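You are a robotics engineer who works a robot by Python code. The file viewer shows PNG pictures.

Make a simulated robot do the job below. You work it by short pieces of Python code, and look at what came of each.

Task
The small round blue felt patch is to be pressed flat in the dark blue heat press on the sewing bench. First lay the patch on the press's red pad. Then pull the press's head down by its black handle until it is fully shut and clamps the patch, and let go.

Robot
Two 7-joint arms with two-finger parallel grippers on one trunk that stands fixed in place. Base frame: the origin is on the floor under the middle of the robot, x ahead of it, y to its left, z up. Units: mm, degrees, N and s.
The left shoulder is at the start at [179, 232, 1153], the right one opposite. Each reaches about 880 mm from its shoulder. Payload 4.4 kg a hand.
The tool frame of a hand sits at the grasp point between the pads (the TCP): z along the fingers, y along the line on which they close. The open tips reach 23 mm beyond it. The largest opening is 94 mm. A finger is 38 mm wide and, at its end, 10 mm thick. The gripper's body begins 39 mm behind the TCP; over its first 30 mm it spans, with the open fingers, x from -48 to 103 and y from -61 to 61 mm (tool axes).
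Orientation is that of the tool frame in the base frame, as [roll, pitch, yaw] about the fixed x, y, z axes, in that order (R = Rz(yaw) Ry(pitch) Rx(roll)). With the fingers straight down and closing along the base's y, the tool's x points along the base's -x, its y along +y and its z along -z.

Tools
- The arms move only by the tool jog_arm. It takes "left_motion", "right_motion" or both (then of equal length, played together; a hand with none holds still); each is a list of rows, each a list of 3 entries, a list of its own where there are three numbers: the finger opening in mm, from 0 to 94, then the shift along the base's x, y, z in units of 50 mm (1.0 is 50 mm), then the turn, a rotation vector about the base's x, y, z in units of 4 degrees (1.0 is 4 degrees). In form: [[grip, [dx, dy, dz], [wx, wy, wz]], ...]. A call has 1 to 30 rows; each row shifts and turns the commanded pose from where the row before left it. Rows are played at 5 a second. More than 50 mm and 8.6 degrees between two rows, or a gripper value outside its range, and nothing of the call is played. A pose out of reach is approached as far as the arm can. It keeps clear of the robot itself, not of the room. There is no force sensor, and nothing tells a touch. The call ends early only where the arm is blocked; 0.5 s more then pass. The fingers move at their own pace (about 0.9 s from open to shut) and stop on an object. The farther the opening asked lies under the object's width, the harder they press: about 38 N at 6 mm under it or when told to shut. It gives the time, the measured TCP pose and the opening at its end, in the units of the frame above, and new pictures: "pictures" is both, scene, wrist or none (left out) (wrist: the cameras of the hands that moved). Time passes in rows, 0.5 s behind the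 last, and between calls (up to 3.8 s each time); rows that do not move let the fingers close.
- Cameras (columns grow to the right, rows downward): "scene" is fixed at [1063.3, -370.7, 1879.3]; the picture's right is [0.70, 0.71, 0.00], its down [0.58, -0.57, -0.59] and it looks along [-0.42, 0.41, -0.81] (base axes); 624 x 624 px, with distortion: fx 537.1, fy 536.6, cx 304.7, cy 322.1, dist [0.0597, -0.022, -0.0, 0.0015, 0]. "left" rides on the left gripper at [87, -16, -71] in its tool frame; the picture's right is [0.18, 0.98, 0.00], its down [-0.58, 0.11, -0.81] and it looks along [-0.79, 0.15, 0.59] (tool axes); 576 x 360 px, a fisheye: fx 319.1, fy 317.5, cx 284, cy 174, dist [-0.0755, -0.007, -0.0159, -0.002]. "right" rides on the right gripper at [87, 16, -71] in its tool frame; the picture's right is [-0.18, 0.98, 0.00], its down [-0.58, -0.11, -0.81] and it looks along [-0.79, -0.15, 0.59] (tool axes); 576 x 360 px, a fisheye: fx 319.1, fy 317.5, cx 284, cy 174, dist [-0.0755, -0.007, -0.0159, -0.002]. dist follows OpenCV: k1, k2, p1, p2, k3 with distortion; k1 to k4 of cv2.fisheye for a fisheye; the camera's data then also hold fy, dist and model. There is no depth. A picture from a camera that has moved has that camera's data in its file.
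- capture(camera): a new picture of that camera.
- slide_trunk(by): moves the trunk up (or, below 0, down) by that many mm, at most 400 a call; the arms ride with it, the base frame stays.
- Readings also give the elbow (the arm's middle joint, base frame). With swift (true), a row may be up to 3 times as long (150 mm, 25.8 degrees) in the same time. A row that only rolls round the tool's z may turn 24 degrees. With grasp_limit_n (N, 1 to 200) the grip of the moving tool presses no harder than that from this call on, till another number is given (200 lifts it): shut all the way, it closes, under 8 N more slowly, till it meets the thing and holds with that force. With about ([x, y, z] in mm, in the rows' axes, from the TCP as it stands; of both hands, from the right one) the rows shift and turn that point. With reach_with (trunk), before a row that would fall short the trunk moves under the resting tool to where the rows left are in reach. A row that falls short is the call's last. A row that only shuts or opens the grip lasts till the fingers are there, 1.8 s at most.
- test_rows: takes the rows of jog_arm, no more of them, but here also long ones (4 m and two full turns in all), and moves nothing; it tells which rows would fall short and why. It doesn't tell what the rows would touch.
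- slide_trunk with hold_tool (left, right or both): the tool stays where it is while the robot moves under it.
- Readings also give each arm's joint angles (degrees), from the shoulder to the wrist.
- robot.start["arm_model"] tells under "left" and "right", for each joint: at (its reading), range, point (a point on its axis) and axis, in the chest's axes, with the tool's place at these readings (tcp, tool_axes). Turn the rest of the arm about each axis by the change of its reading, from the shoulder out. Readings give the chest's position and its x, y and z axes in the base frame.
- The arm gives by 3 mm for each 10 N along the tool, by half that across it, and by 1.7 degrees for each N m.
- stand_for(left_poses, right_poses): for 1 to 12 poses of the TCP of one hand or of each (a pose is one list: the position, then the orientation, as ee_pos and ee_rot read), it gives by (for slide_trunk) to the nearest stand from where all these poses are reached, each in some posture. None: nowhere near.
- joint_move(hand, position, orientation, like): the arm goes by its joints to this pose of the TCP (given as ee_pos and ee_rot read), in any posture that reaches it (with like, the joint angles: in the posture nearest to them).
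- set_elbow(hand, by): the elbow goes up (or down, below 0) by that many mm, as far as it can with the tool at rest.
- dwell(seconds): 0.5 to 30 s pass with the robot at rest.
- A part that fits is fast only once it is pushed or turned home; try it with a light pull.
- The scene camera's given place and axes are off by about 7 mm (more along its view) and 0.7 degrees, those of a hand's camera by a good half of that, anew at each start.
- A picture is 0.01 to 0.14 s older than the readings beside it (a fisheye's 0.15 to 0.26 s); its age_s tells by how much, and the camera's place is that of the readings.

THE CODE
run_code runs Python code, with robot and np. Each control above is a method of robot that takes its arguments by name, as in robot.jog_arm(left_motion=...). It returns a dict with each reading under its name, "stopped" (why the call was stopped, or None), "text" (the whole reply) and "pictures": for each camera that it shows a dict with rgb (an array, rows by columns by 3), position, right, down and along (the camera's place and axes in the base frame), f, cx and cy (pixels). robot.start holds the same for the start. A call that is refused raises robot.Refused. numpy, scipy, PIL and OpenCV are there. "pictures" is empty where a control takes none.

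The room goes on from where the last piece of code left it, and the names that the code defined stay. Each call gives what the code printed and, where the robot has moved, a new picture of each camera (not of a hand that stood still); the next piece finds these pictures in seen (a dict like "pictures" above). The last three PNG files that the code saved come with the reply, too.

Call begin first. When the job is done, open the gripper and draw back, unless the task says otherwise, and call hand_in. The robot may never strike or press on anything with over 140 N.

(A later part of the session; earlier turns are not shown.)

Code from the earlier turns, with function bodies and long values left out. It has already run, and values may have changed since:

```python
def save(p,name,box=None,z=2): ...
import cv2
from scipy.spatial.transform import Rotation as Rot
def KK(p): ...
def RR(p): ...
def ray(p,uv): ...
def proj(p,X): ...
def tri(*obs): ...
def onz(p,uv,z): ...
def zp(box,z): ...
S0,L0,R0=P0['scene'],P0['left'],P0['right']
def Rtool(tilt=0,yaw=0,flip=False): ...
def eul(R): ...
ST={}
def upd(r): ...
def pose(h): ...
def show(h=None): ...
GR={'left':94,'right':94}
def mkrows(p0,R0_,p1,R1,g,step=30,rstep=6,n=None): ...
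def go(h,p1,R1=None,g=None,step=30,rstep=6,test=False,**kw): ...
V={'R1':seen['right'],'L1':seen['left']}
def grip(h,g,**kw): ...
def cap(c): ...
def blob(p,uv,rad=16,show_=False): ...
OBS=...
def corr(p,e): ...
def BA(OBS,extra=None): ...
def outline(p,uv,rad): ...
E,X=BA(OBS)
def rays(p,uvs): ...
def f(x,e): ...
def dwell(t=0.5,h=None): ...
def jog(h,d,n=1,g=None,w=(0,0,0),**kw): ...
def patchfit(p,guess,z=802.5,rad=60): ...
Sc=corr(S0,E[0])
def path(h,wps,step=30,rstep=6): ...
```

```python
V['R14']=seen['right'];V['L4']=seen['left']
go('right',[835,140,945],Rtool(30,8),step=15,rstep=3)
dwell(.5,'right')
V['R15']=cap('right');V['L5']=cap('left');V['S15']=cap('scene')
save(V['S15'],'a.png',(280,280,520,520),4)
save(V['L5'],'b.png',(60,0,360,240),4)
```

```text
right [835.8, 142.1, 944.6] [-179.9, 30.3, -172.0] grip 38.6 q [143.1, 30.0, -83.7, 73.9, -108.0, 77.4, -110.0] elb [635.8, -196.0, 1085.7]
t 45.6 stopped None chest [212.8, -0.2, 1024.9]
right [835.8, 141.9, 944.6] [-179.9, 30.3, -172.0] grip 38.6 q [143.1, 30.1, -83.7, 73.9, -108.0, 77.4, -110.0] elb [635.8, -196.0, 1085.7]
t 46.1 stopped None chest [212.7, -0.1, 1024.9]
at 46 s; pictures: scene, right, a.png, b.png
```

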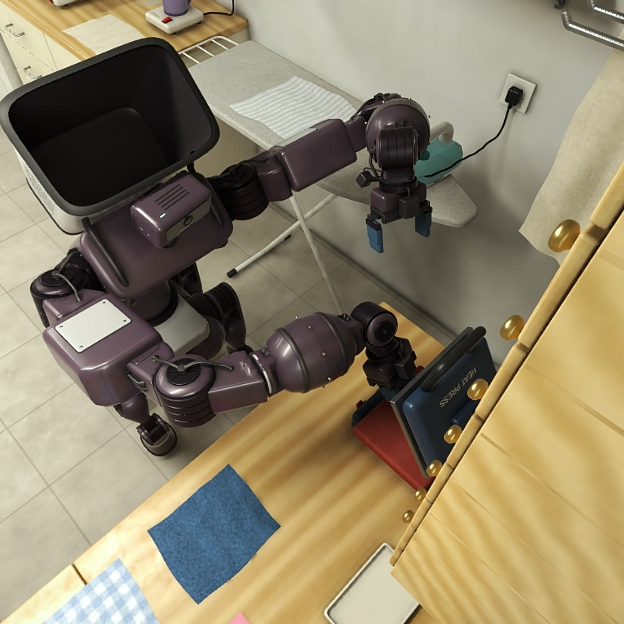

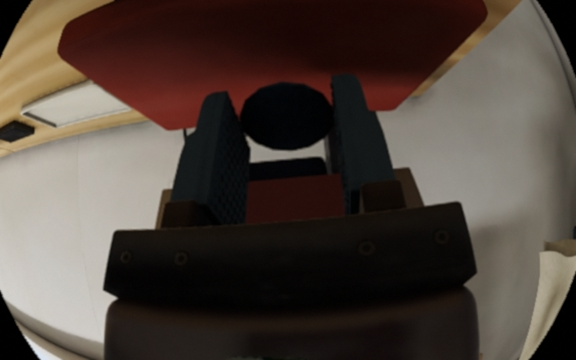

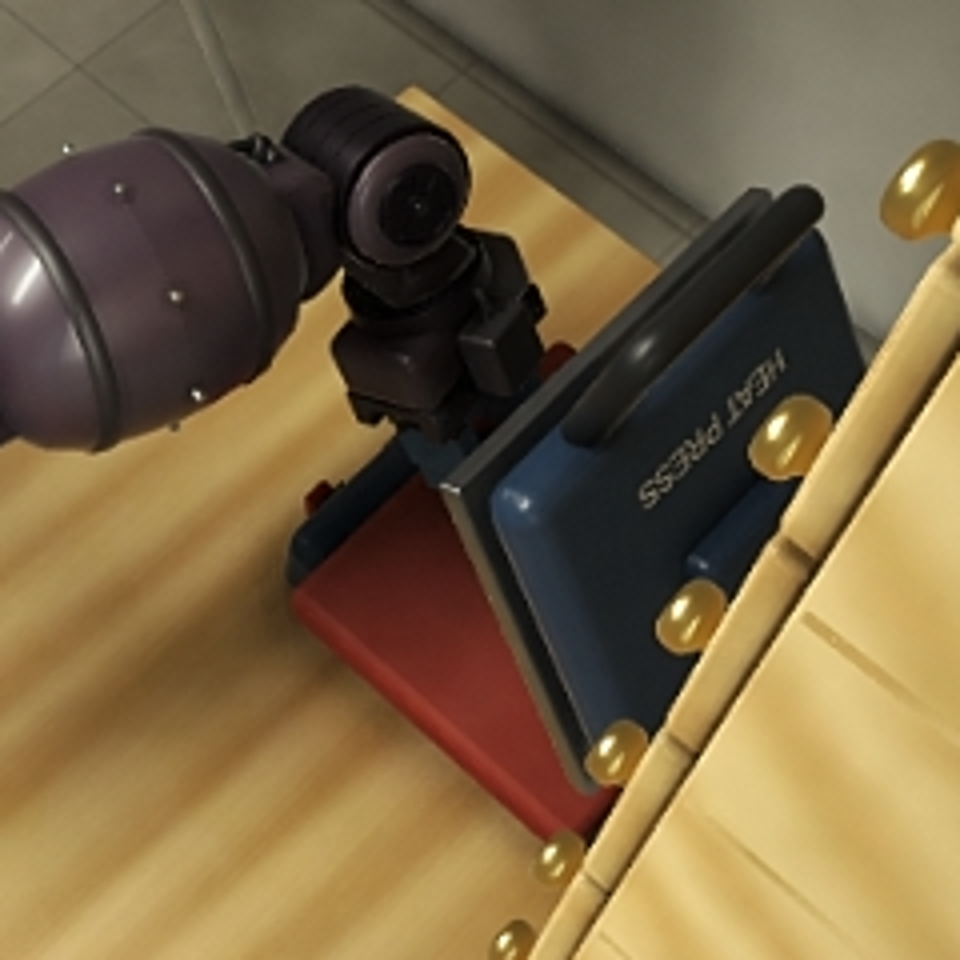

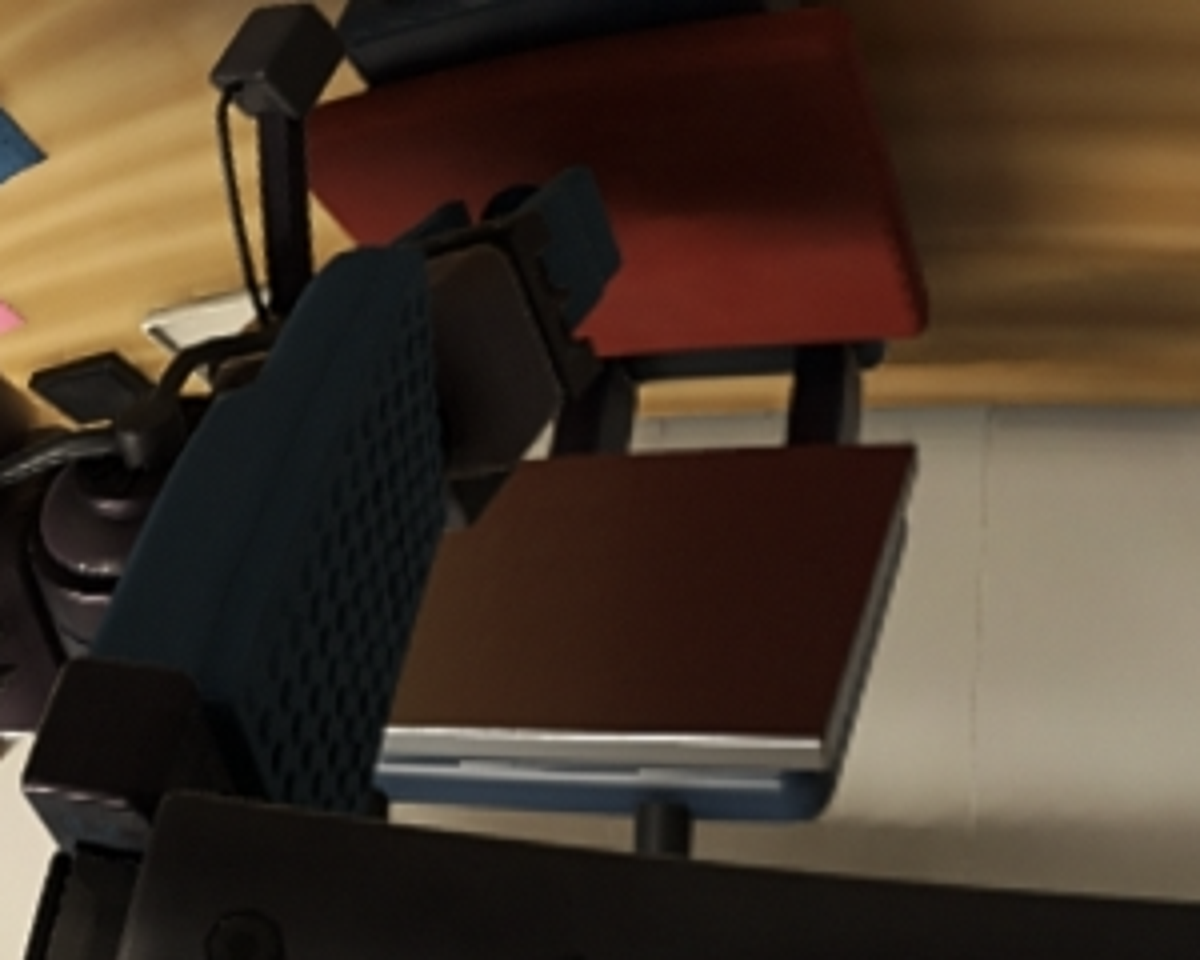

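```python
go('right',[862,141,930],Rtool(30,8),step=8,rstep=3)
go('right',[882,141,919],Rtool(30,8),step=6,rstep=3)
dwell(.5,'right')
V['R16']=cap('right');V['L6']=cap('left');V['S16']=cap('scene')
save(V['S16'],'a.png',(280,280,520,520),4)
save(V['L6'],'b.png',(110,0,310,160),6)
save(V['R16'],'c.png',(160,30,410,200),5)
```

```text
right [862.9, 140.5, 929.4] [179.7, 29.9, -172.2] grip 38.6 q [141.6, 28.2, -83.8, 67.5, -107.9, 74.8, -114.3] elb [632.2, -186.2, 1071.5]
t 47.3 stopped None chest [212.7, 0.0, 1025.0]
right [881.9, 139.9, 919.3] [179.7, 29.9, -172.2] grip 38.6 q [140.7, 26.3, -84.0, 62.1, -107.9, 73.0, -117.7] elb [632.7, -173.4, 1064.9]
t 48.6 stopped None chest [212.6, -0.1, 1025.0]
right [881.9, 140.0, 919.0] [179.6, 30.0, -172.3] grip 38.6 q [140.7, 26.3, -84.0, 62.1, -107.9, 73.0, -117.6] elb [632.7, -173.4, 1064.9]
t 49.1 stopped None chest [212.7, -0.1, 1024.9]
at 49 s; pictures: scene, right, a.png, b.png, c.png
```

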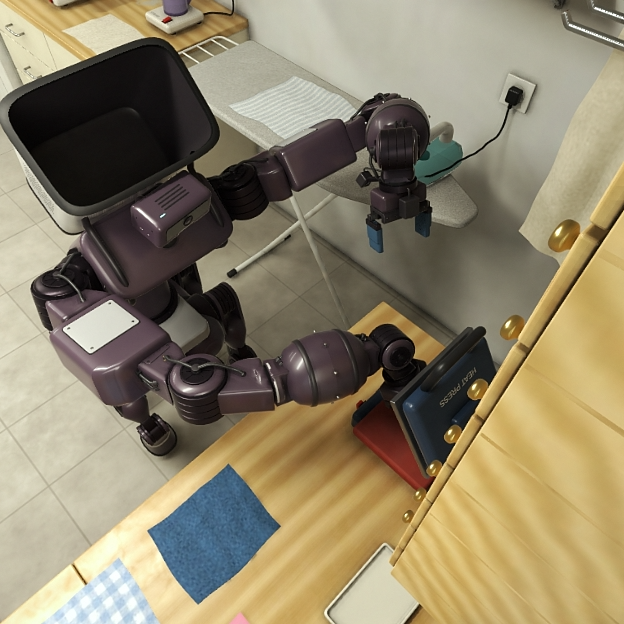

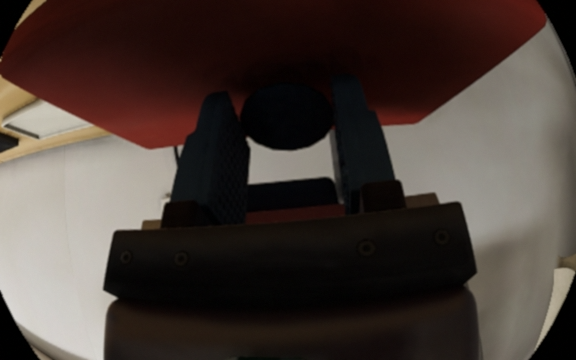

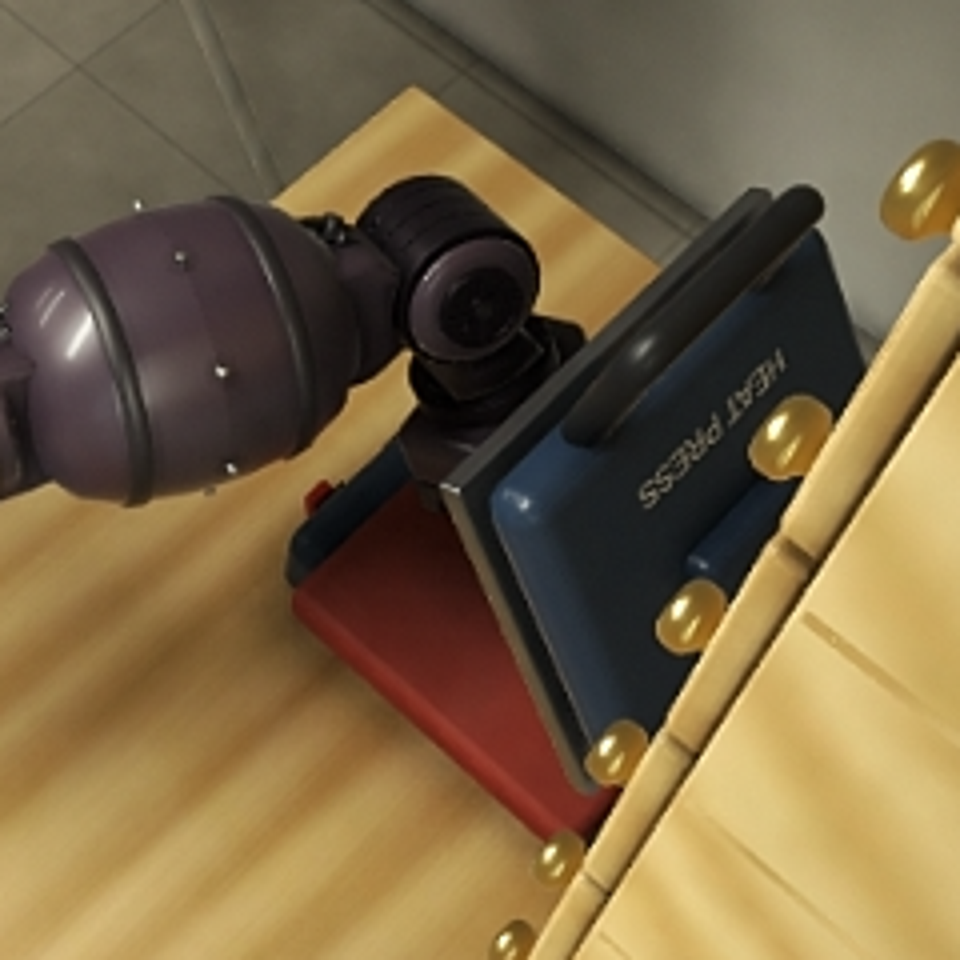

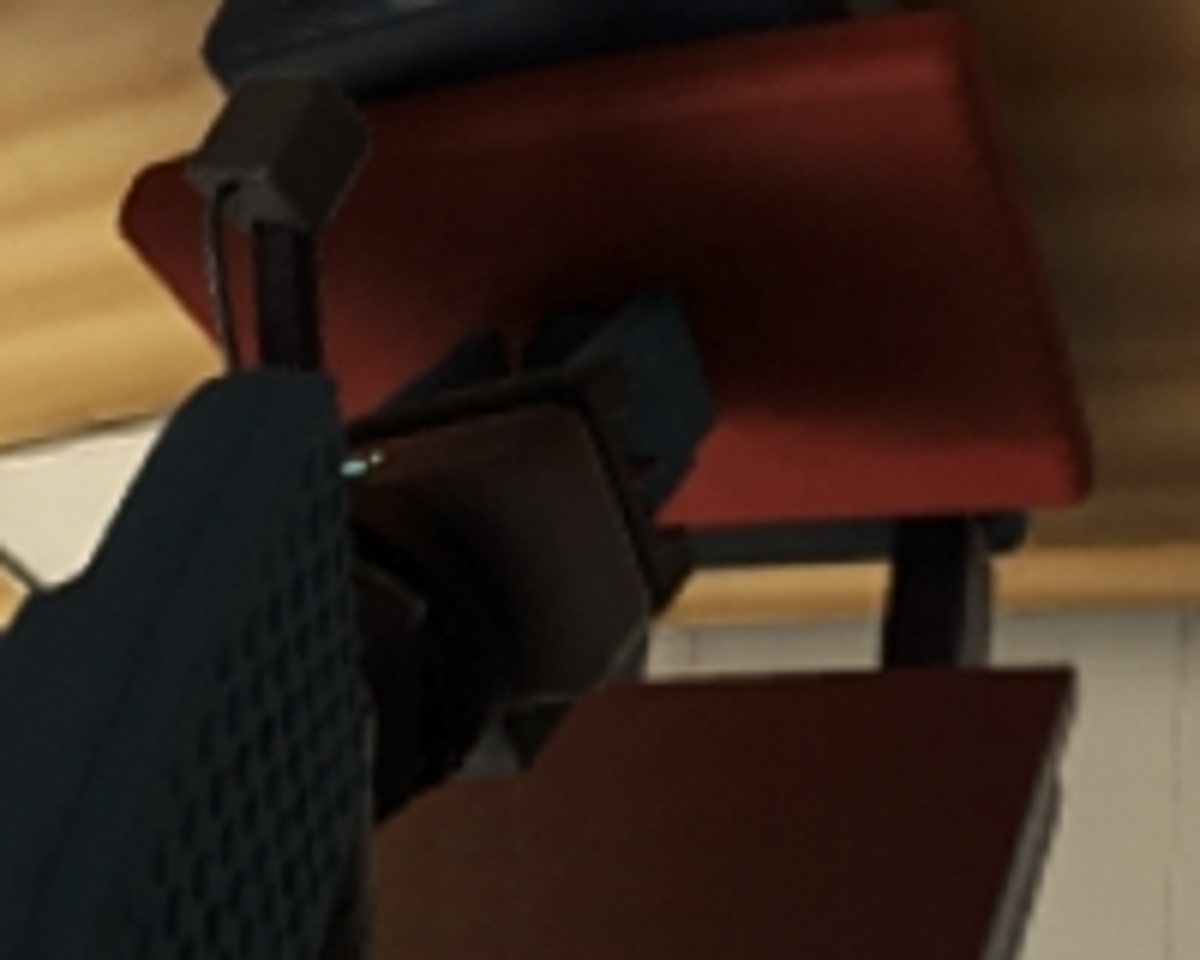

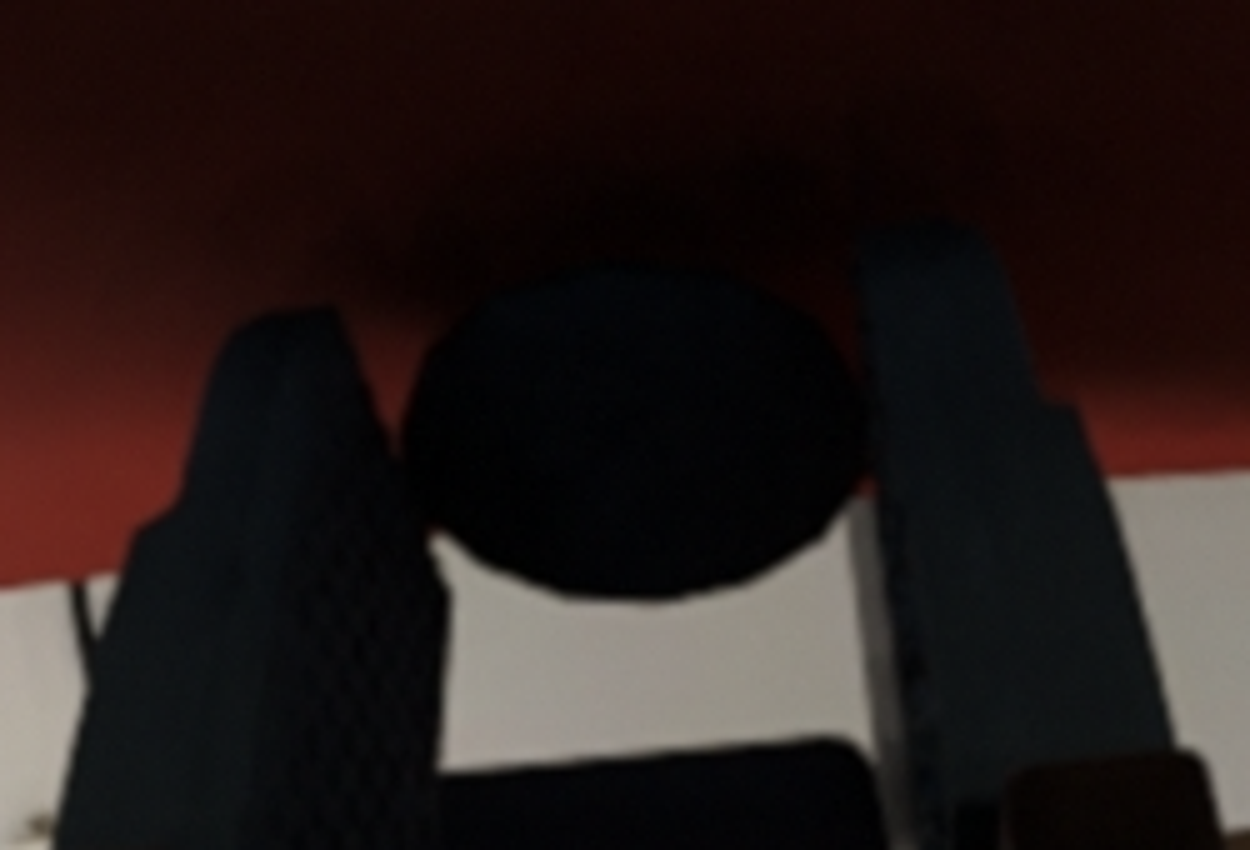

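```python
def onx(p,uv,x):
    o,d=ray(p,uv); return o+d*(x-o[0])/d[0]
for uv in((150,148),(418,124),(175,146),(395,125)): print(onx(corr(V['R16'],E[2]),uv,989))
zs=[ST['right_ee_pos'][2]]
for i in range(7):
    jog('right',[0,0,-2]); robot_r=upd(robot.dwell(seconds=.5)); zs.append(ST['right_ee_pos'][2])
    if zs[-2]-zs[-1]<0.7: break
print(zs)
V['R17']=cap('right')
save((255*(V['R17']['rgb']/255)**.55).astype(np.uint8),'c.png',(160,30,410,200),5)
```

```text
[989.   39.8 883.6]
[989.  249.3 884.6]
[989.   61.5 884.7]
[989.  229.  884.5]
right [881.0, 140.3, 917.3] [179.9, 29.6, -172.0] grip 38.6 q [140.6, 26.0, -84.1, 61.6, -107.7, 73.2, -118.0] elb [632.5, -171.7, 1062.8]
t 49.6 stopped None chest [212.8, -0.1, 1024.9]
right [882.1, 141.5, 915.5] [179.9, 29.6, -172.0] grip 38.6 q [140.5, 26.0, -84.1, 61.6, -107.8, 73.1, -117.9] elb [631.3, -172.2, 1065.8]
t 50.7 stopped None chest [212.8, -0.1, 1024.9]
right [880.3, 140.6, 914.5] [179.9, 29.6, -172.0] grip 38.6 q [140.4, 26.0, -84.2, 61.7, -107.9, 72.9, -117.8] elb [633.9, -173.4, 1064.7]
t 51.7 stopped None chest [212.6, -0.1, 1025.0]
right [880.3, 140.6, 914.5] [-180.0, 29.6, -172.1] grip 38.6 q [140.4, 26.0, -84.2, 61.7, -107.9, 72.9, -117.8] elb [634.4, -171.4, 1061.3]
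t 52.4 stopped None chest [212.5, -0.2, 1025.1]
[919.0, 917.5, 915.5, 914.5, 914.5]
at 53 s; pictures: scene, right, c.png
```

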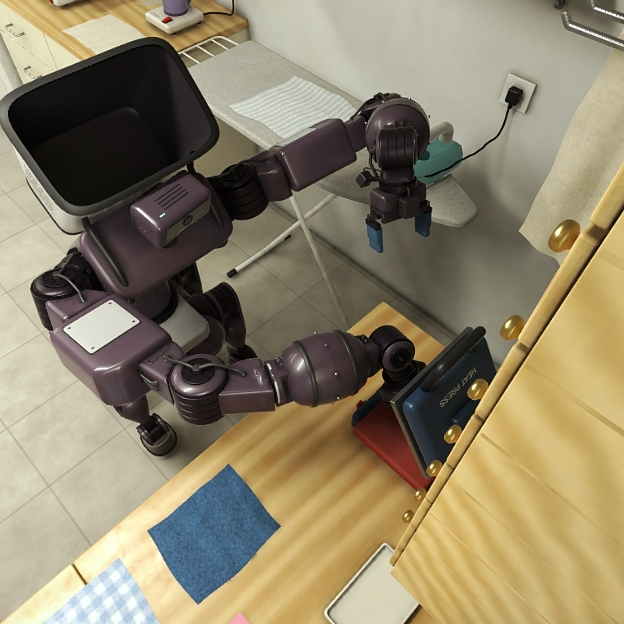

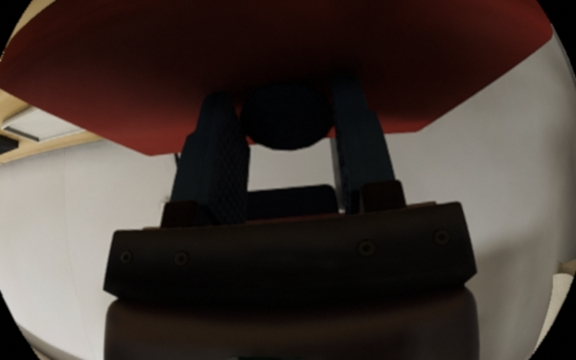

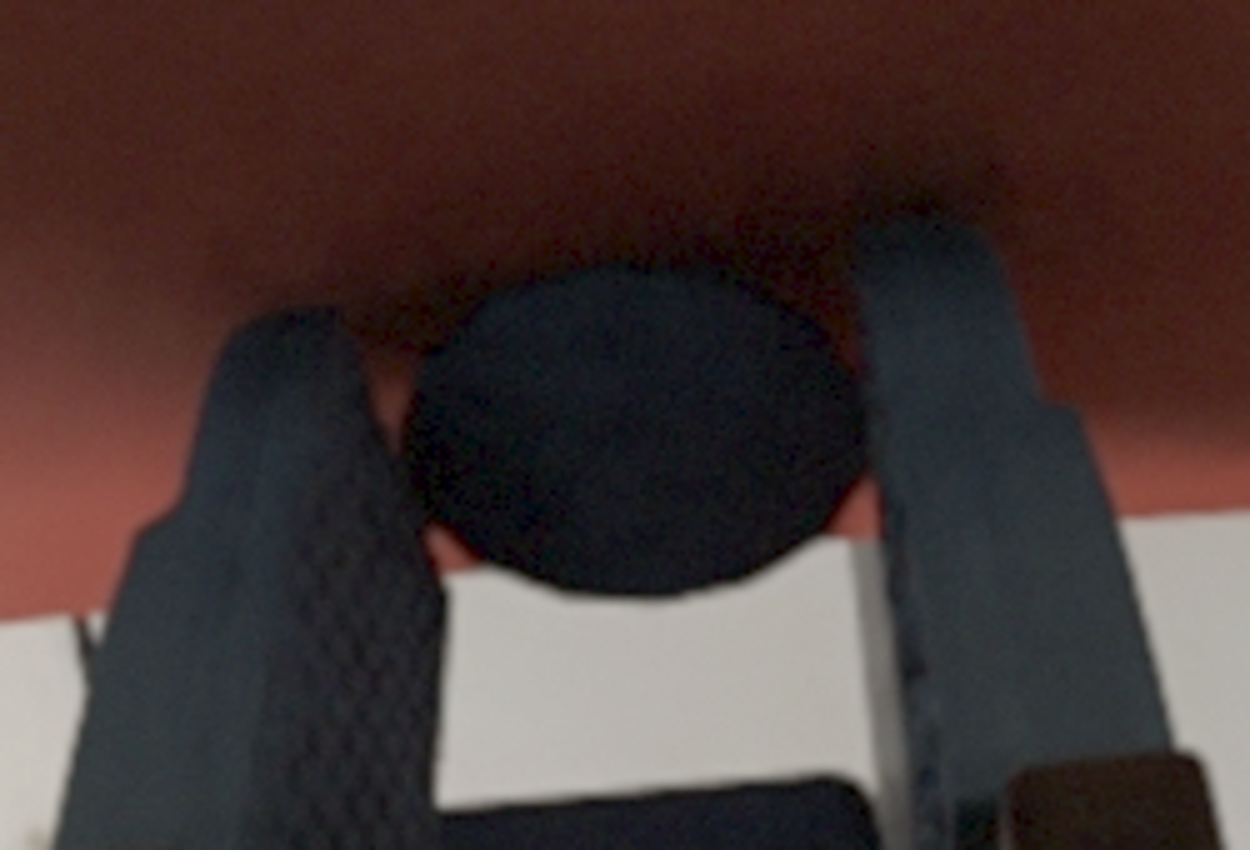

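```python
jog('right',[0,0,3]);dwell(.5,'right')
jog('right',[0,0,0],g=43)
jog('right',[0,0,0],g=56)
dwell(.5,'right')
V['R18']=cap('right')
save((255*(V['R18']['rgb']/255)**.55).astype(np.uint8),'c.png',(160,30,410,200),5)
```

```text
right [879.9, 140.6, 914.5] [-180.0, 29.6, -172.1] grip 38.6 q [140.4, 26.1, -84.2, 61.9, -108.0, 72.9, -117.7] elb [634.4, -171.4, 1061.3]
t 53.4 stopped None chest [211.5, 0.5, 1024.6]
right [879.9, 140.6, 914.8] [-180.0, 29.7, -172.1] grip 38.6 q [140.4, 26.1, -84.2, 62.0, -108.0, 72.9, -117.7] elb [634.4, -171.4, 1061.3]
t 53.9 stopped None chest [211.4, 0.5, 1024.7]
right [882.0, 141.1, 915.0] [-180.0, 29.7, -172.1] grip 42.7 q [140.4, 26.1, -84.2, 61.9, -108.0, 72.9, -117.7] elb [634.4, -171.4, 1061.3]
t 54.7 stopped None chest [211.4, 0.5, 1024.7]
right [881.9, 141.1, 915.2] [-180.0, 29.7, -172.1] grip 55.8 q [140.5, 26.1, -84.2, 62.0, -108.0, 73.0, -117.7] elb [632.5, -172.4, 1067.2]
t 55.5 stopped None chest [211.4, 0.5, 1024.7]
right [882.0, 141.1, 915.1] [-180.0, 29.7, -172.1] grip 55.8 q [140.5, 26.1, -84.2, 62.0, -108.0, 73.0, -117.7] elb [632.5, -172.4, 1067.2]
t 56.0 stopped None chest [211.4, 0.5, 1024.7]
at 56 s; pictures: scene, right, c.png
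```

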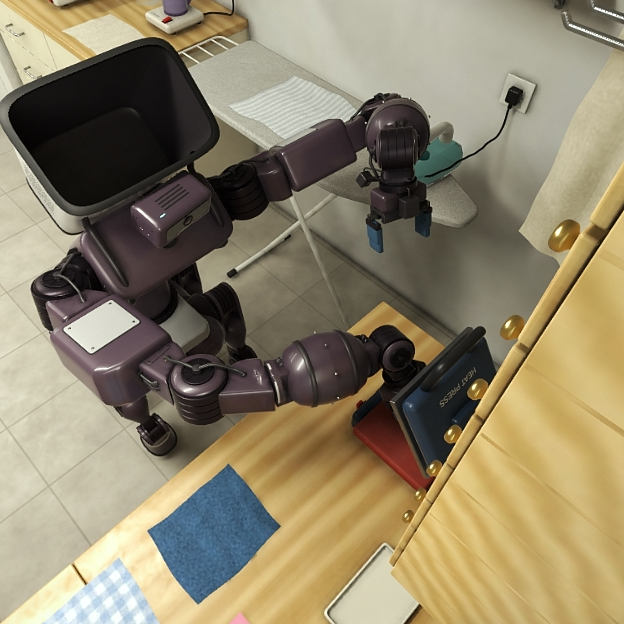

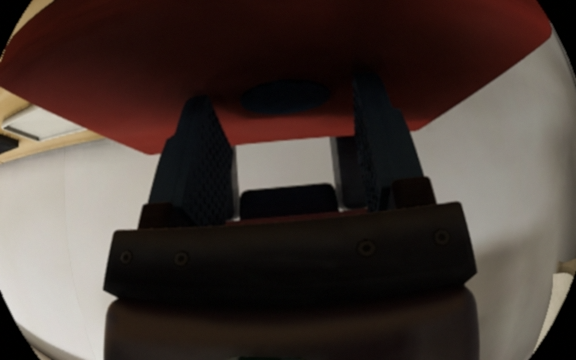

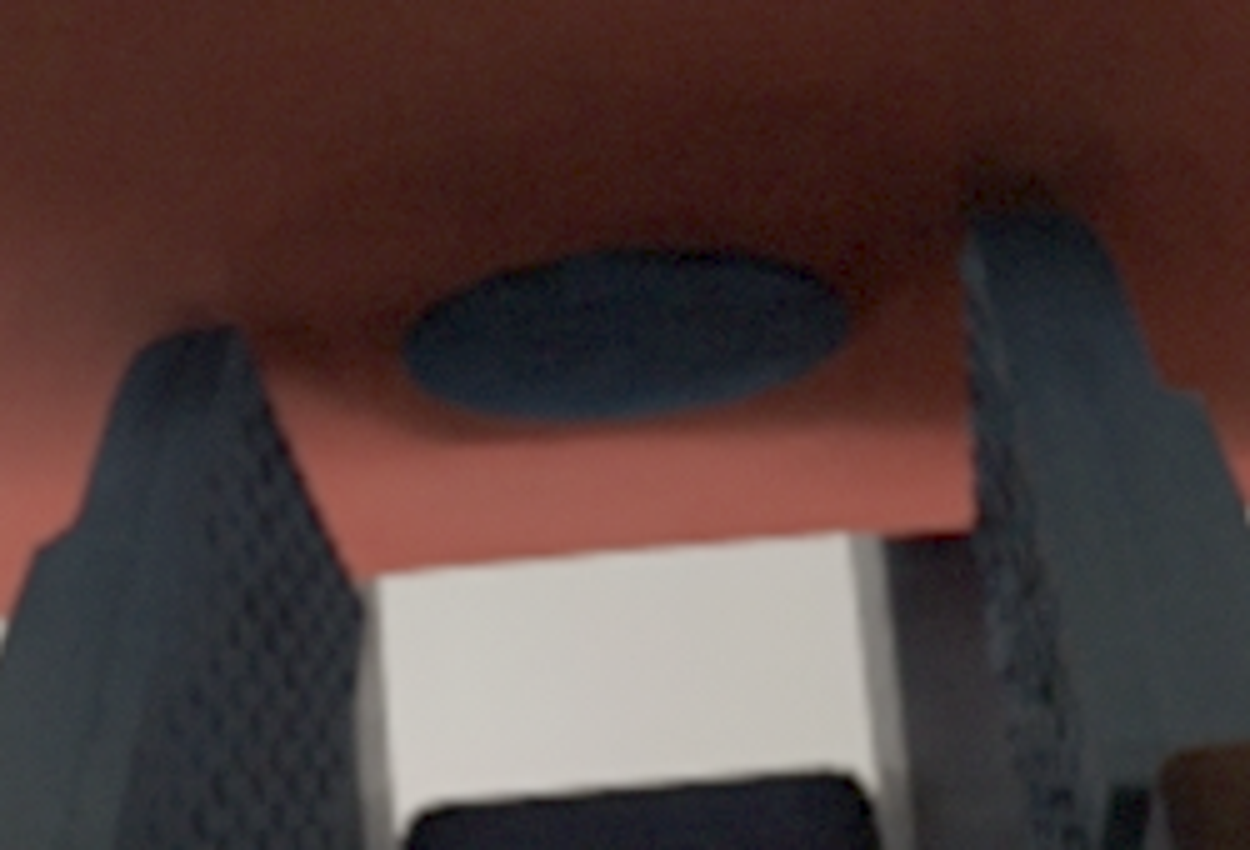

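```python
go('right',[866,139,935],Rtool(30,8),step=8)
go('right',[820,130,955],Rtool(30,8),step=15)
V['R19']=cap('right')
go('right',[800,-120,960],Rtool(25,35),step=25,g=0)
dwell(.5)
V['R20']=cap('right');V['L7']=cap('left')
save(V['L7'],'b.png',(110,0,310,160),6)
save(V['R20'],'a.png',(316,0,576,360),3.5)
```

```text
right [865.4, 137.7, 933.8] [-180.0, 29.7, -172.1] grip 55.8 q [141.9, 28.1, -83.7, 66.5, -107.5, 75.1, -115.4] elb [632.8, -181.6, 1077.6]
t 57.3 stopped None chest [211.5, 0.5, 1024.7]
right [820.8, 131.0, 955.7] [180.0, 30.3, -172.1] grip 55.8 q [143.8, 32.7, -83.2, 79.0, -108.0, 78.9, -107.7] elb [633.1, -211.3, 1095.1]
t 58.5 stopped None chest [211.5, 0.4, 1024.7]
right [799.3, -119.3, 959.7] [-179.8, 24.9, -144.7] grip 4.3 q [136.1, 71.5, -78.1, 104.3, -91.8, 70.4, -149.7] elb [563.2, -454.2, 1090.1]
t 61.3 stopped None chest [213.7, 0.2, 1022.5]
left [658.6, 310.0, 1130.0] [-179.8, 20.1, 160.3] grip 94.0 q [148.6, 101.2, -66.9, 115.8, -72.3, 96.0, -148.3] elb [402.2, 563.7, 1130.7]
right [799.4, -119.3, 959.4] [-179.9, 24.9, -144.9] grip 0.0 q [136.0, 71.5, -78.1, 104.4, -91.9, 70.2, -149.7] elb [563.2, -454.2, 1090.1]
t 61.8 stopped None chest [213.6, 0.3, 1022.6]
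at 62 s; pictures: scene, right, b.png, a.png
```

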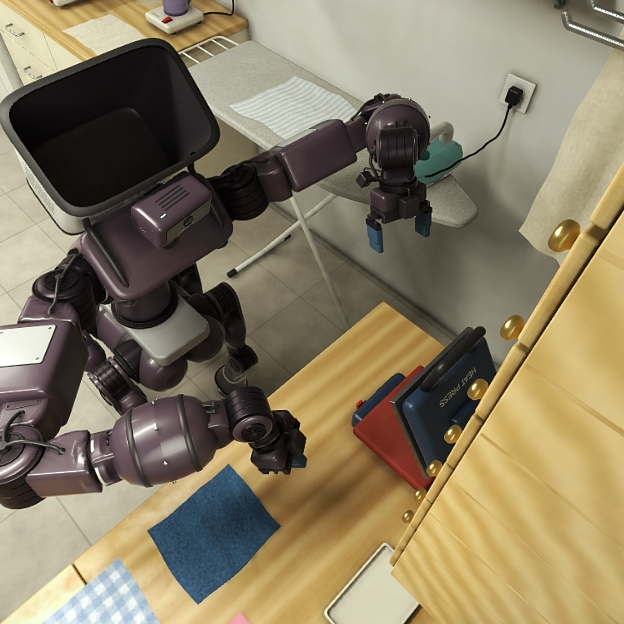

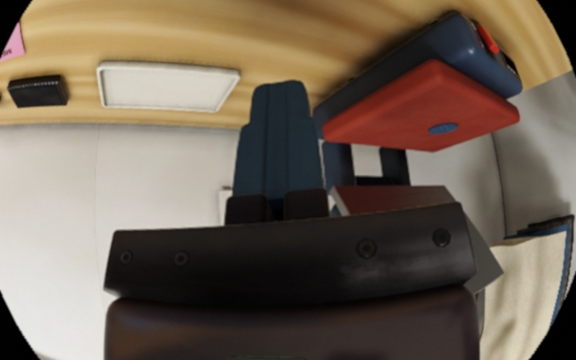

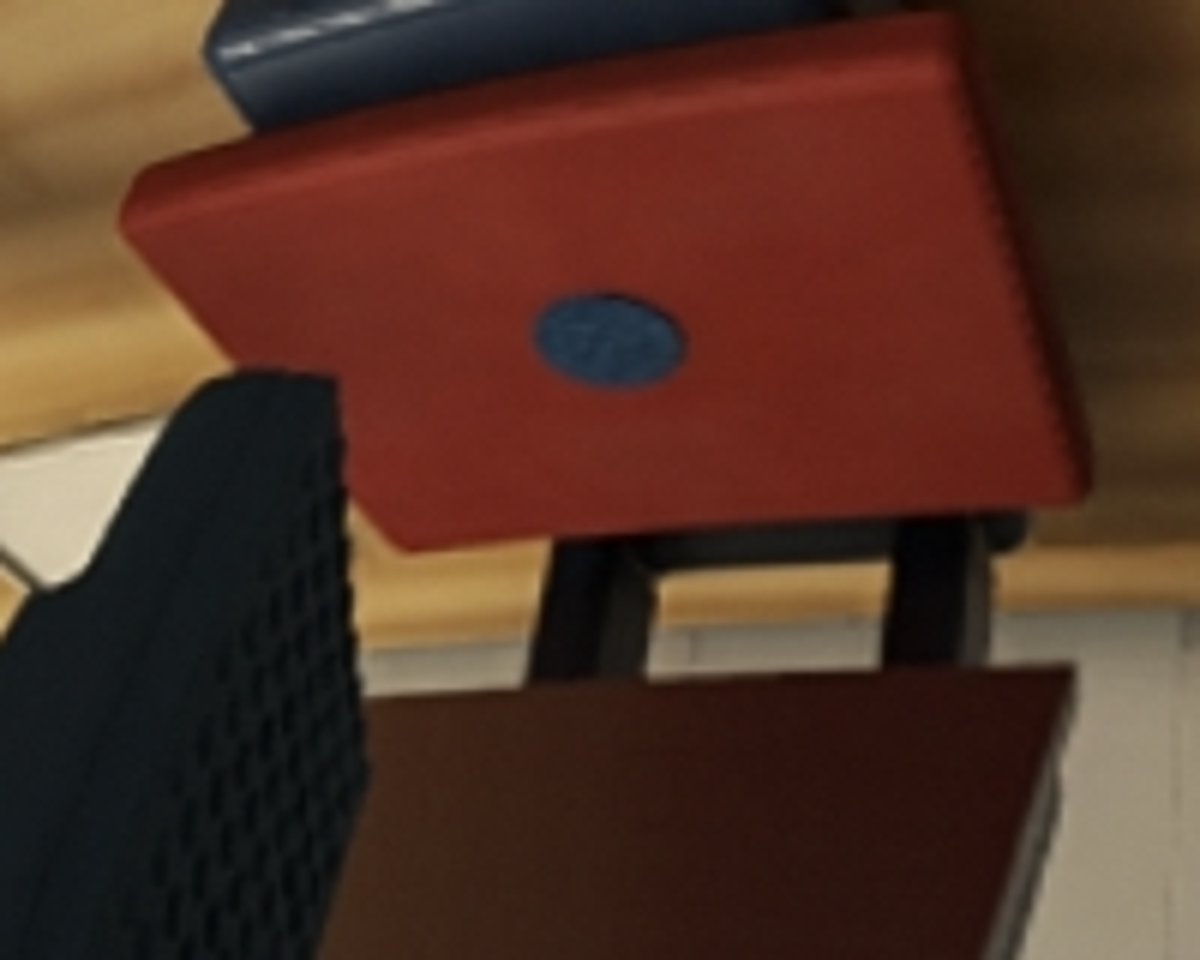

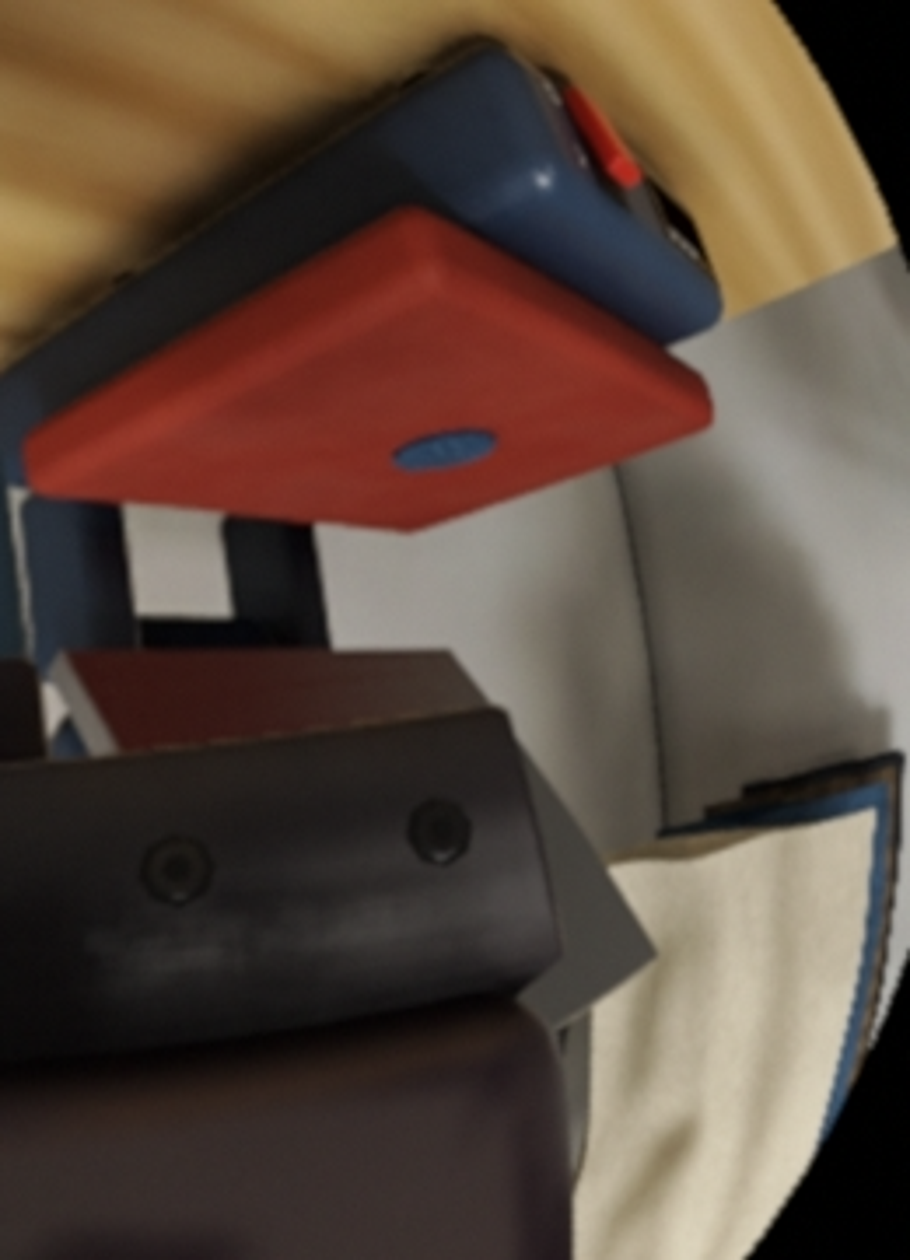

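```python
l7=zp((110,0),6);r20=zp((316,0),3.5);l5=zp((60,0),4)
OBS['PLB_L'].update(L7=l7(1074,667),R20=r20(447,652),R15=(409,168))
OBS['PLB_R'].update(R20=r20(62,651),R14=(401.5,168))
OBS['PLB_L'].update(R14=(545.5,154))
OBS['PLF_L'].update(R20=r20(659,955),L5=l5(822,738))
OBS['patch2']={'L7':l7(610,339),'R20':r20(446,450),'R18':(160+628/5-.4,30+334/5-.4)}
def extra(E,X): return np.array([X['patch'][2]-802.3,X['c1'][2]-801.5,X['c2'][2]-801.5,X['patch2'][2]-886.5,X['patch'][0]-913.5,X['patch'][1]+158])/1.0
E,X=BA(OBS,extra)
F=(X['PLF_R']+X['PLF_L'])/2;B=(X['PLB_R']+X['PLB_L'])/2;H0=(X['HR']+X['HL'])/2
ang=np.degrees(np.arctan2(F[2]-B[2],B[0]-F[0]));Lp=np.linalg.norm(F-B);print('ang',ang,'len',Lp,'H',H0)
padc=(X['padBL'][0]+(X['padFL'][0]+X['padFR'][0])/2)/2;print('padc',padc)
def rot2(a): a=np.radians(a);return np.array([[np.cos(a),-np.sin(a)],[np.sin(a),np.cos(a)]])
for dz in(885.2,887,889):
    Bc=np.array([padc+Lp/2,dz]);Rr=rot2(ang);hg=np.linalg.solve(np.eye(2)-Rr,Bc-Rr@B[[0,2]])
    v=H0[[0,2]]-hg;print(hg,np.linalg.norm(v),np.degrees(np.arctan2(v[1],v[0])),hg+Rr@v)
```

```text
PLF_R [ 877.7   33.5 1084.1] {'S0': 0.5, 'L0': 0.1, 'L3': 1.4, 'R2': 0.9, 'R4': 0.1}
PLF_L [ 877.1  250.3 1084.2] {'S0': 0.2, 'L0': 0.6, 'L2': 1.4, 'L3': 1.0, 'R4': 0.8, 'R20': 0.1, 'L5': 0.0}
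PLB_R [981.4  34.2 939.8] {'L0': 0.8, 'R2': 0.5, 'R4': 0.5, 'R0': 0.7, 'R20': 0.8, 'R14': 1.6}
PLB_L [981.4 251.7 940.7] {'L0': 0.5, 'L2': 1.6, 'R2': 0.5, 'R4': 0.7, 'L7': 0.3, 'R20': 0.7, 'R15': 0.9, 'R14': 1.3}
padBL [990.6 250.6 882.6] {'L0': 0.4, 'L2': 1.1, 'R2': 0.2, 'R4': 0.3}
padFL [816.4 250.6 880.2] {'L0': 0.6, 'L2': 0.7, 'R4': 0.5, 'S0': 1.6}
padFR [814.7  36.2 881.4] {'L0': 1.1, 'L2': 0.4, 'S0': 0.4, 'R0': 1.7}
HR [ 914.8   91.3 1172.7] {'L3': 0.6, 'R2': 2.1, 'R4': 1.3, 'S0': 1.2}
HL [ 915.5  195.6 1170.7] {'L3': 0.5, 'R4': 0.4, 'S0': 1.8}
patch [ 913.7 -157.7  801.7] {'S0': 0.2, 'R0': 0.3, 'R1': 0.8, 'L2': 1.7}
bc [609.5 385.5 796.5] {'S0': 0.1, 'L0': 1.5, 'R0': 1.0, 'L1': 1.7, 'R1': 1.5}
c1 [ 669.9 -176.7  801.5] {'S0': 0.2, 'L0': 0.5, 'R0': 0.3, 'R1': 0.2, 'L1': 1.2}
c2 [ 836.1 -184.7  801.9] {'S0': 0.3, 'L0': 0.4, 'R0': 0.5, 'R1': 1.1, 'L1': 2.4}
patch2 [895.8 144.9 886.1] {'L7': 0.8, 'R20': 0.2, 'R18': 0.2}
[[7.47, -0.74, -4.54, 0.0, 0.51, -0.44], [-0.18, 0.97, 0.12, -0.31, 0.22, 0.16], [1.07, -0.02, -3.16, -0.47, 0.41, -0.06]]
ang 54.148842022637055 len 177.5752248043327 H [ 915.1  143.4 1171.7]
padc 903.075147603684
[1040.5  922.9] 278.55048315416366 116.73893530474004 [765.4 967.1]
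[1038.7  923.8] 276.9570034834576 116.49741078615268 [765.4 968.9]
[1036.8  924.8] 275.1923130292868 116.22577519436938 [765.4 970.9]
at 62 s; pictures: none, as the robot has not moved
```

```python
HG=np.array([1039.,923.5]);RAD=277.3;A0=116.5;YH=143.5
def hp(a,dr=0):
    return np.array([HG[0]+(RAD+dr)*np.cos(np.radians(a)),YH,HG[1]+(RAD+dr)*np.sin(np.radians(a))])
def hR(a,off=0,yaw=90): return Rot.from_euler('y',-(a-90+off),degrees=True).as_matrix()@Rtool(0,yaw)
for yaw in(90,-90):
  for off in (0,10):
    wps=[([760,200,1230],hR(A0+10,off,yaw)),(hp(A0,80),hR(A0,off,yaw)),(hp(A0),hR(A0,off,yaw))]+[(hp(a),hR(a,off,yaw)) for a in np.linspace(A0,173,8)[1:]]+[(hp(173,70),hR(173,off,yaw))]
    rows=path('left',wps,80,14);print(yaw,off,len(rows),robot.test_rows(left_motion=rows)['text'])
```

```text
90 0 19 left hand would fall short: row 18, 19 (row 18: joint 5 at its end (1 is at the shoulder); short by 28.0 mm and 6.0 degrees; another posture of the arm reaches the last pose; with reach_with the robot looks for a place from which the rows are in reach)
90 10 19 left hand would fall short: row 17, 18, 19 (row 17: joint 5 at its end (1 is at the shoulder); short by 24.0 mm and 5.0 degrees; another posture of the arm reaches the last pose; with reach_with the robot looks for a place from which the rows are in reach)
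-90 0 17 left hand would fall short: row 3, 4, 5, 6, 7, 8, 9, 10, 11, 12, 13, 14, 15, 16, 17 (row 3: joint 6, 7 at its end (1 is at the shoulder); short by 14.0 mm and 6.0 degrees; another posture of the arm reaches the last pose; with reach_with the robot looks for a place from which the rows are in reach)
-90 10 17 left hand would fall short: row 3, 4, 5, 6, 7, 8, 9, 10, 11, 12, 13, 14, 15, 16, 17 (row 3: joint 7 at its end (1 is at the shoulder); short by 14.0 mm and 6.0 degrees; another posture of the arm reaches the last pose; with reach_with the robot looks for a place from which the rows are in reach)
at 62 s; pictures: scene
```

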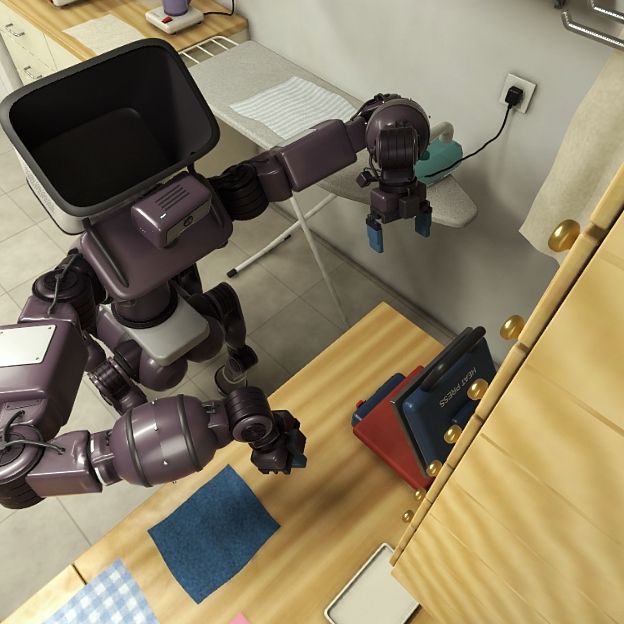

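```python
for off in (-8,-14,-20,-26):
    wps=[([780,200,1240],hR(A0+20,off)),(hp(A0)-70*hR(A0,off)[:,2],hR(A0,off)),(hp(A0),hR(A0,off))]+[(hp(a),hR(a,off)) for a in np.linspace(A0,176,10)[1:]]+[(hp(176)-60*hR(176,off)[:,2],hR(176,off))]
    rows=path('left',wps,80,14);print(off,len(rows),robot.test_rows(left_motion=rows)['text'])
```

```text
-8 21 left hand would fall short: row 20, 21 (row 20: joint 5 at its end (1 is at the shoulder); short by 18.0 mm and 4.0 degrees; another posture of the arm reaches the last pose; with reach_with the robot looks for a place from which the rows are in reach)
-14 21 every row is in reach
-20 21 left hand would fall short: row 10 (row 10: joint 6 at its end (1 is at the shoulder); short by 10.0 mm and 1.0 degrees; another posture of the arm reaches the last pose; with reach_with the robot looks for a place from which the rows are in reach)
-26 21 left hand would fall short: row 10, 11 (row 10: joint 6 at its end (1 is at the shoulder); short by 29.0 mm and 4.0 degrees; another posture of the arm reaches the last pose; with reach_with the robot looks for a place from which the rows are in reach)
at 62 s; pictures: scene
```

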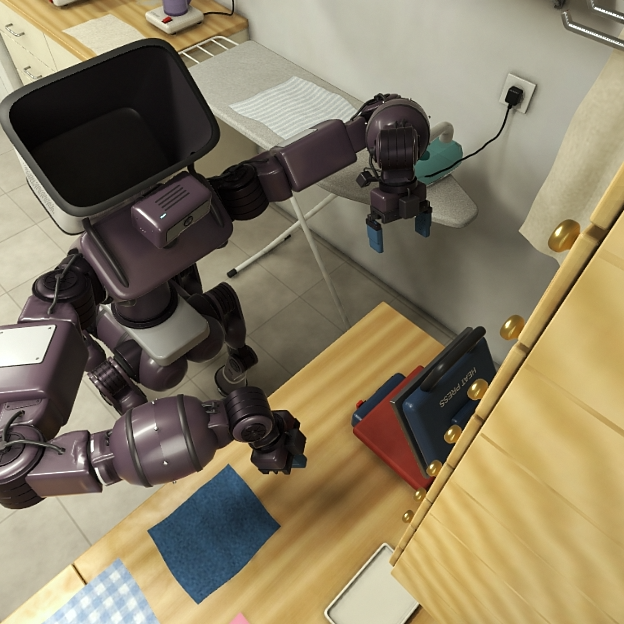

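```python
OFF=-14
go('left',[780,200,1240],hR(A0+20,OFF),g=70)
go('left',hp(A0)-70*hR(A0,OFF)[:,2],hR(A0,OFF),step=20,rstep=4)
dwell(.5,'left')
V['L8']=cap('left');V['S21']=cap('scene')
im=V['L8']['rgb'].copy()
for P in (X['HR'],X['HL'],H0,X['PLF_R']):
    u=proj(corr(V['L8'],E[1]),P)[0];print(u);cv2.circle(im,(int(round(u[0])),int(round(u[1]))),2,(0,255,0),-1)
save(im,'a.png',None,2)
```

```text
left [781.2, 198.6, 1239.6] [-147.8, 0.2, -90.1] grip 70.0 q [157.0, 71.7, -66.9, 89.9, -93.1, 102.5, -39.4] elb [530.9, 441.6, 1190.0]
t 66.0 stopped None chest [212.5, -0.0, 1023.7]
left [899.6, 145.1, 1240.5] [-167.4, -0.2, -90.3] grip 70.0 q [160.8, 41.4, -73.6, 31.8, -92.6, 109.7, -65.3] elb [586.2, 251.3, 1218.8]
t 67.9 stopped None chest [212.6, 0.7, 1027.0]
left [900.4, 144.3, 1240.2] [-167.2, 0.0, -90.3] grip 70.0 q [160.8, 41.5, -73.6, 32.0, -92.7, 109.6, -65.2] elb [586.2, 251.3, 1218.8]
t 68.4 stopped None chest [212.7, 0.3, 1027.0]
[306.7 -38.6]
[269.3 117.1]
[284.8  48.9]
[393.6 -95.6]
at 68 s; pictures: scene, left, a.png
```

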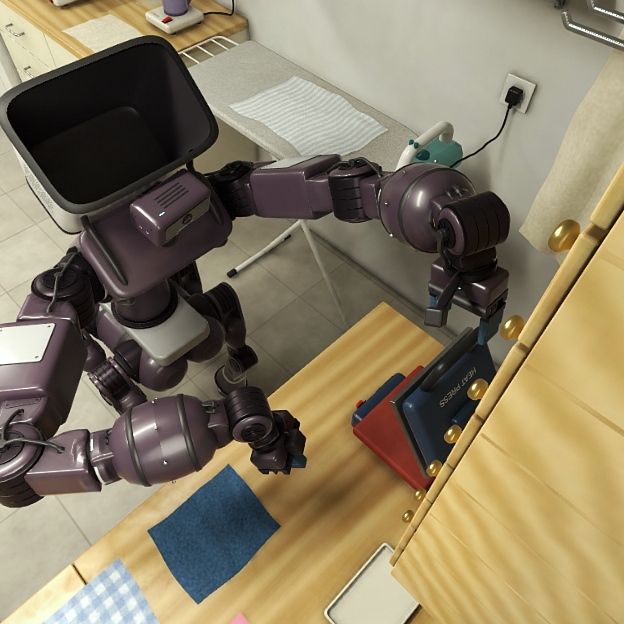

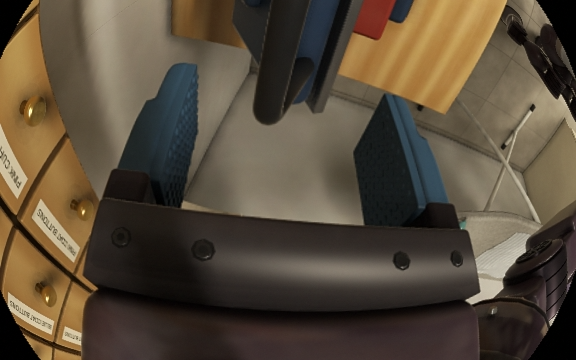

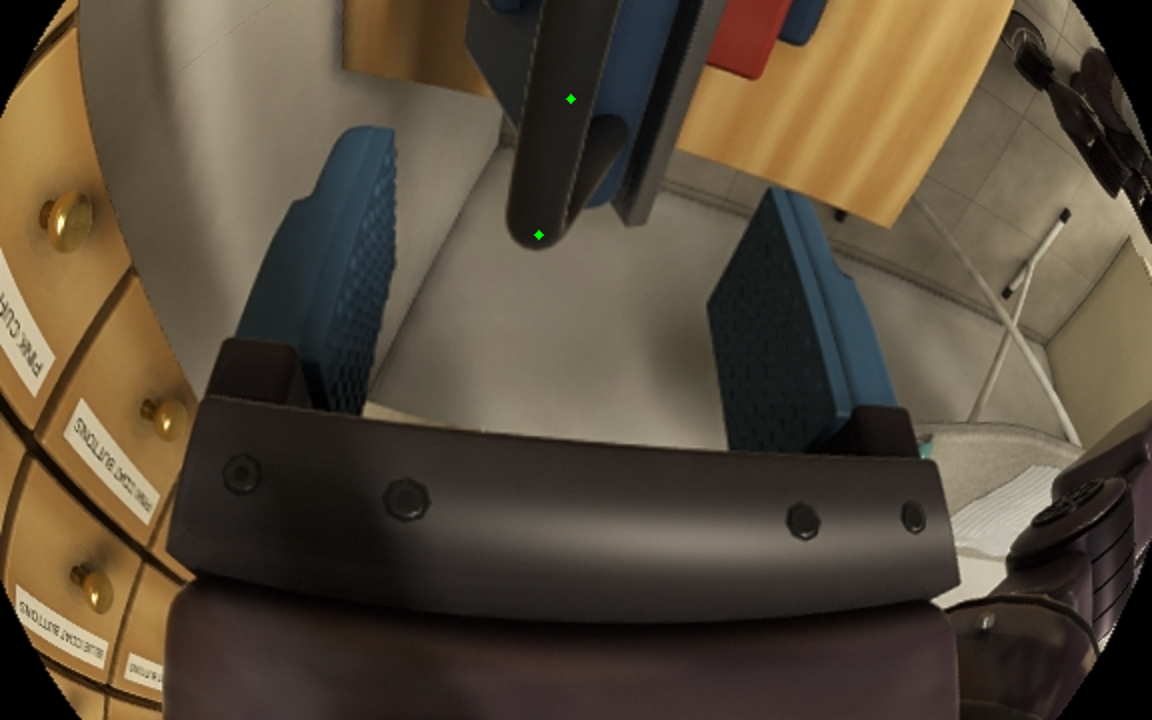

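```python
go('left',hp(A0)-30*hR(A0,OFF)[:,2]+[1,0,0],hR(A0,OFF),step=12)
dwell(.5,'left');V['L9']=cap('left')
go('left',hp(A0)+[1,0,0],hR(A0,OFF),step=10)
dwell(.5,'left');V['L10']=cap('left');V['S22']=cap('scene')
for k,nm in(('L9','a.png'),('L10','b.png')):
    im=V[k]['rgb'].copy()
    for P in (X['HR'],X['HL'],H0,X['PLF_L']):
        u=proj(corr(V[k],E[1]),P)[0];print(u);cv2.circle(im,(int(round(u[0])),int(round(u[1]))),1,(0,255,0),-1)
    save(im,nm,(130,0,450,240),3.5)
save(V['S22'],'c.png',(360,240,560,480),4)
```

```text
left [909.4, 143.6, 1201.2] [-167.3, 0.0, -89.6] grip 70.0 q [156.6, 44.4, -73.1, 39.5, -92.2, 106.9, -60.8] elb [596.2, 275.4, 1195.6]
t 69.6 stopped None chest [212.9, 0.4, 1026.9]
left [909.4, 143.7, 1201.3] [-167.3, -0.1, -89.6] grip 70.0 q [156.6, 44.4, -73.1, 39.4, -92.1, 106.9, -60.9] elb [596.2, 275.4, 1195.6]
t 70.1 stopped None chest [212.8, 0.3, 1027.0]
left [914.9, 143.8, 1172.0] [-167.9, 0.2, -90.2] grip 70.0 q [153.8, 45.6, -72.9, 42.7, -91.8, 105.2, -59.8] elb [603.2, 284.8, 1178.3]
t 71.4 stopped None chest [211.9, -0.2, 1026.0]
left [915.1, 144.2, 1171.7] [-167.9, 0.1, -90.2] grip 70.0 q [153.8, 45.6, -72.9, 42.6, -91.8, 105.2, -59.8] elb [603.2, 284.8, 1178.3]
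t 71.9 stopped None chest [211.9, -0.0, 1026.0]
[319.2 -10.2]
[268.5 168.8]
[287.8  98.5]
[326.1 142.9]
[327.   24.8]
[267.1 216.5]
[287.4 151.1]
[329.2 169.5]
at 72 s; pictures: scene, left, a.png, b.png, c.png
```

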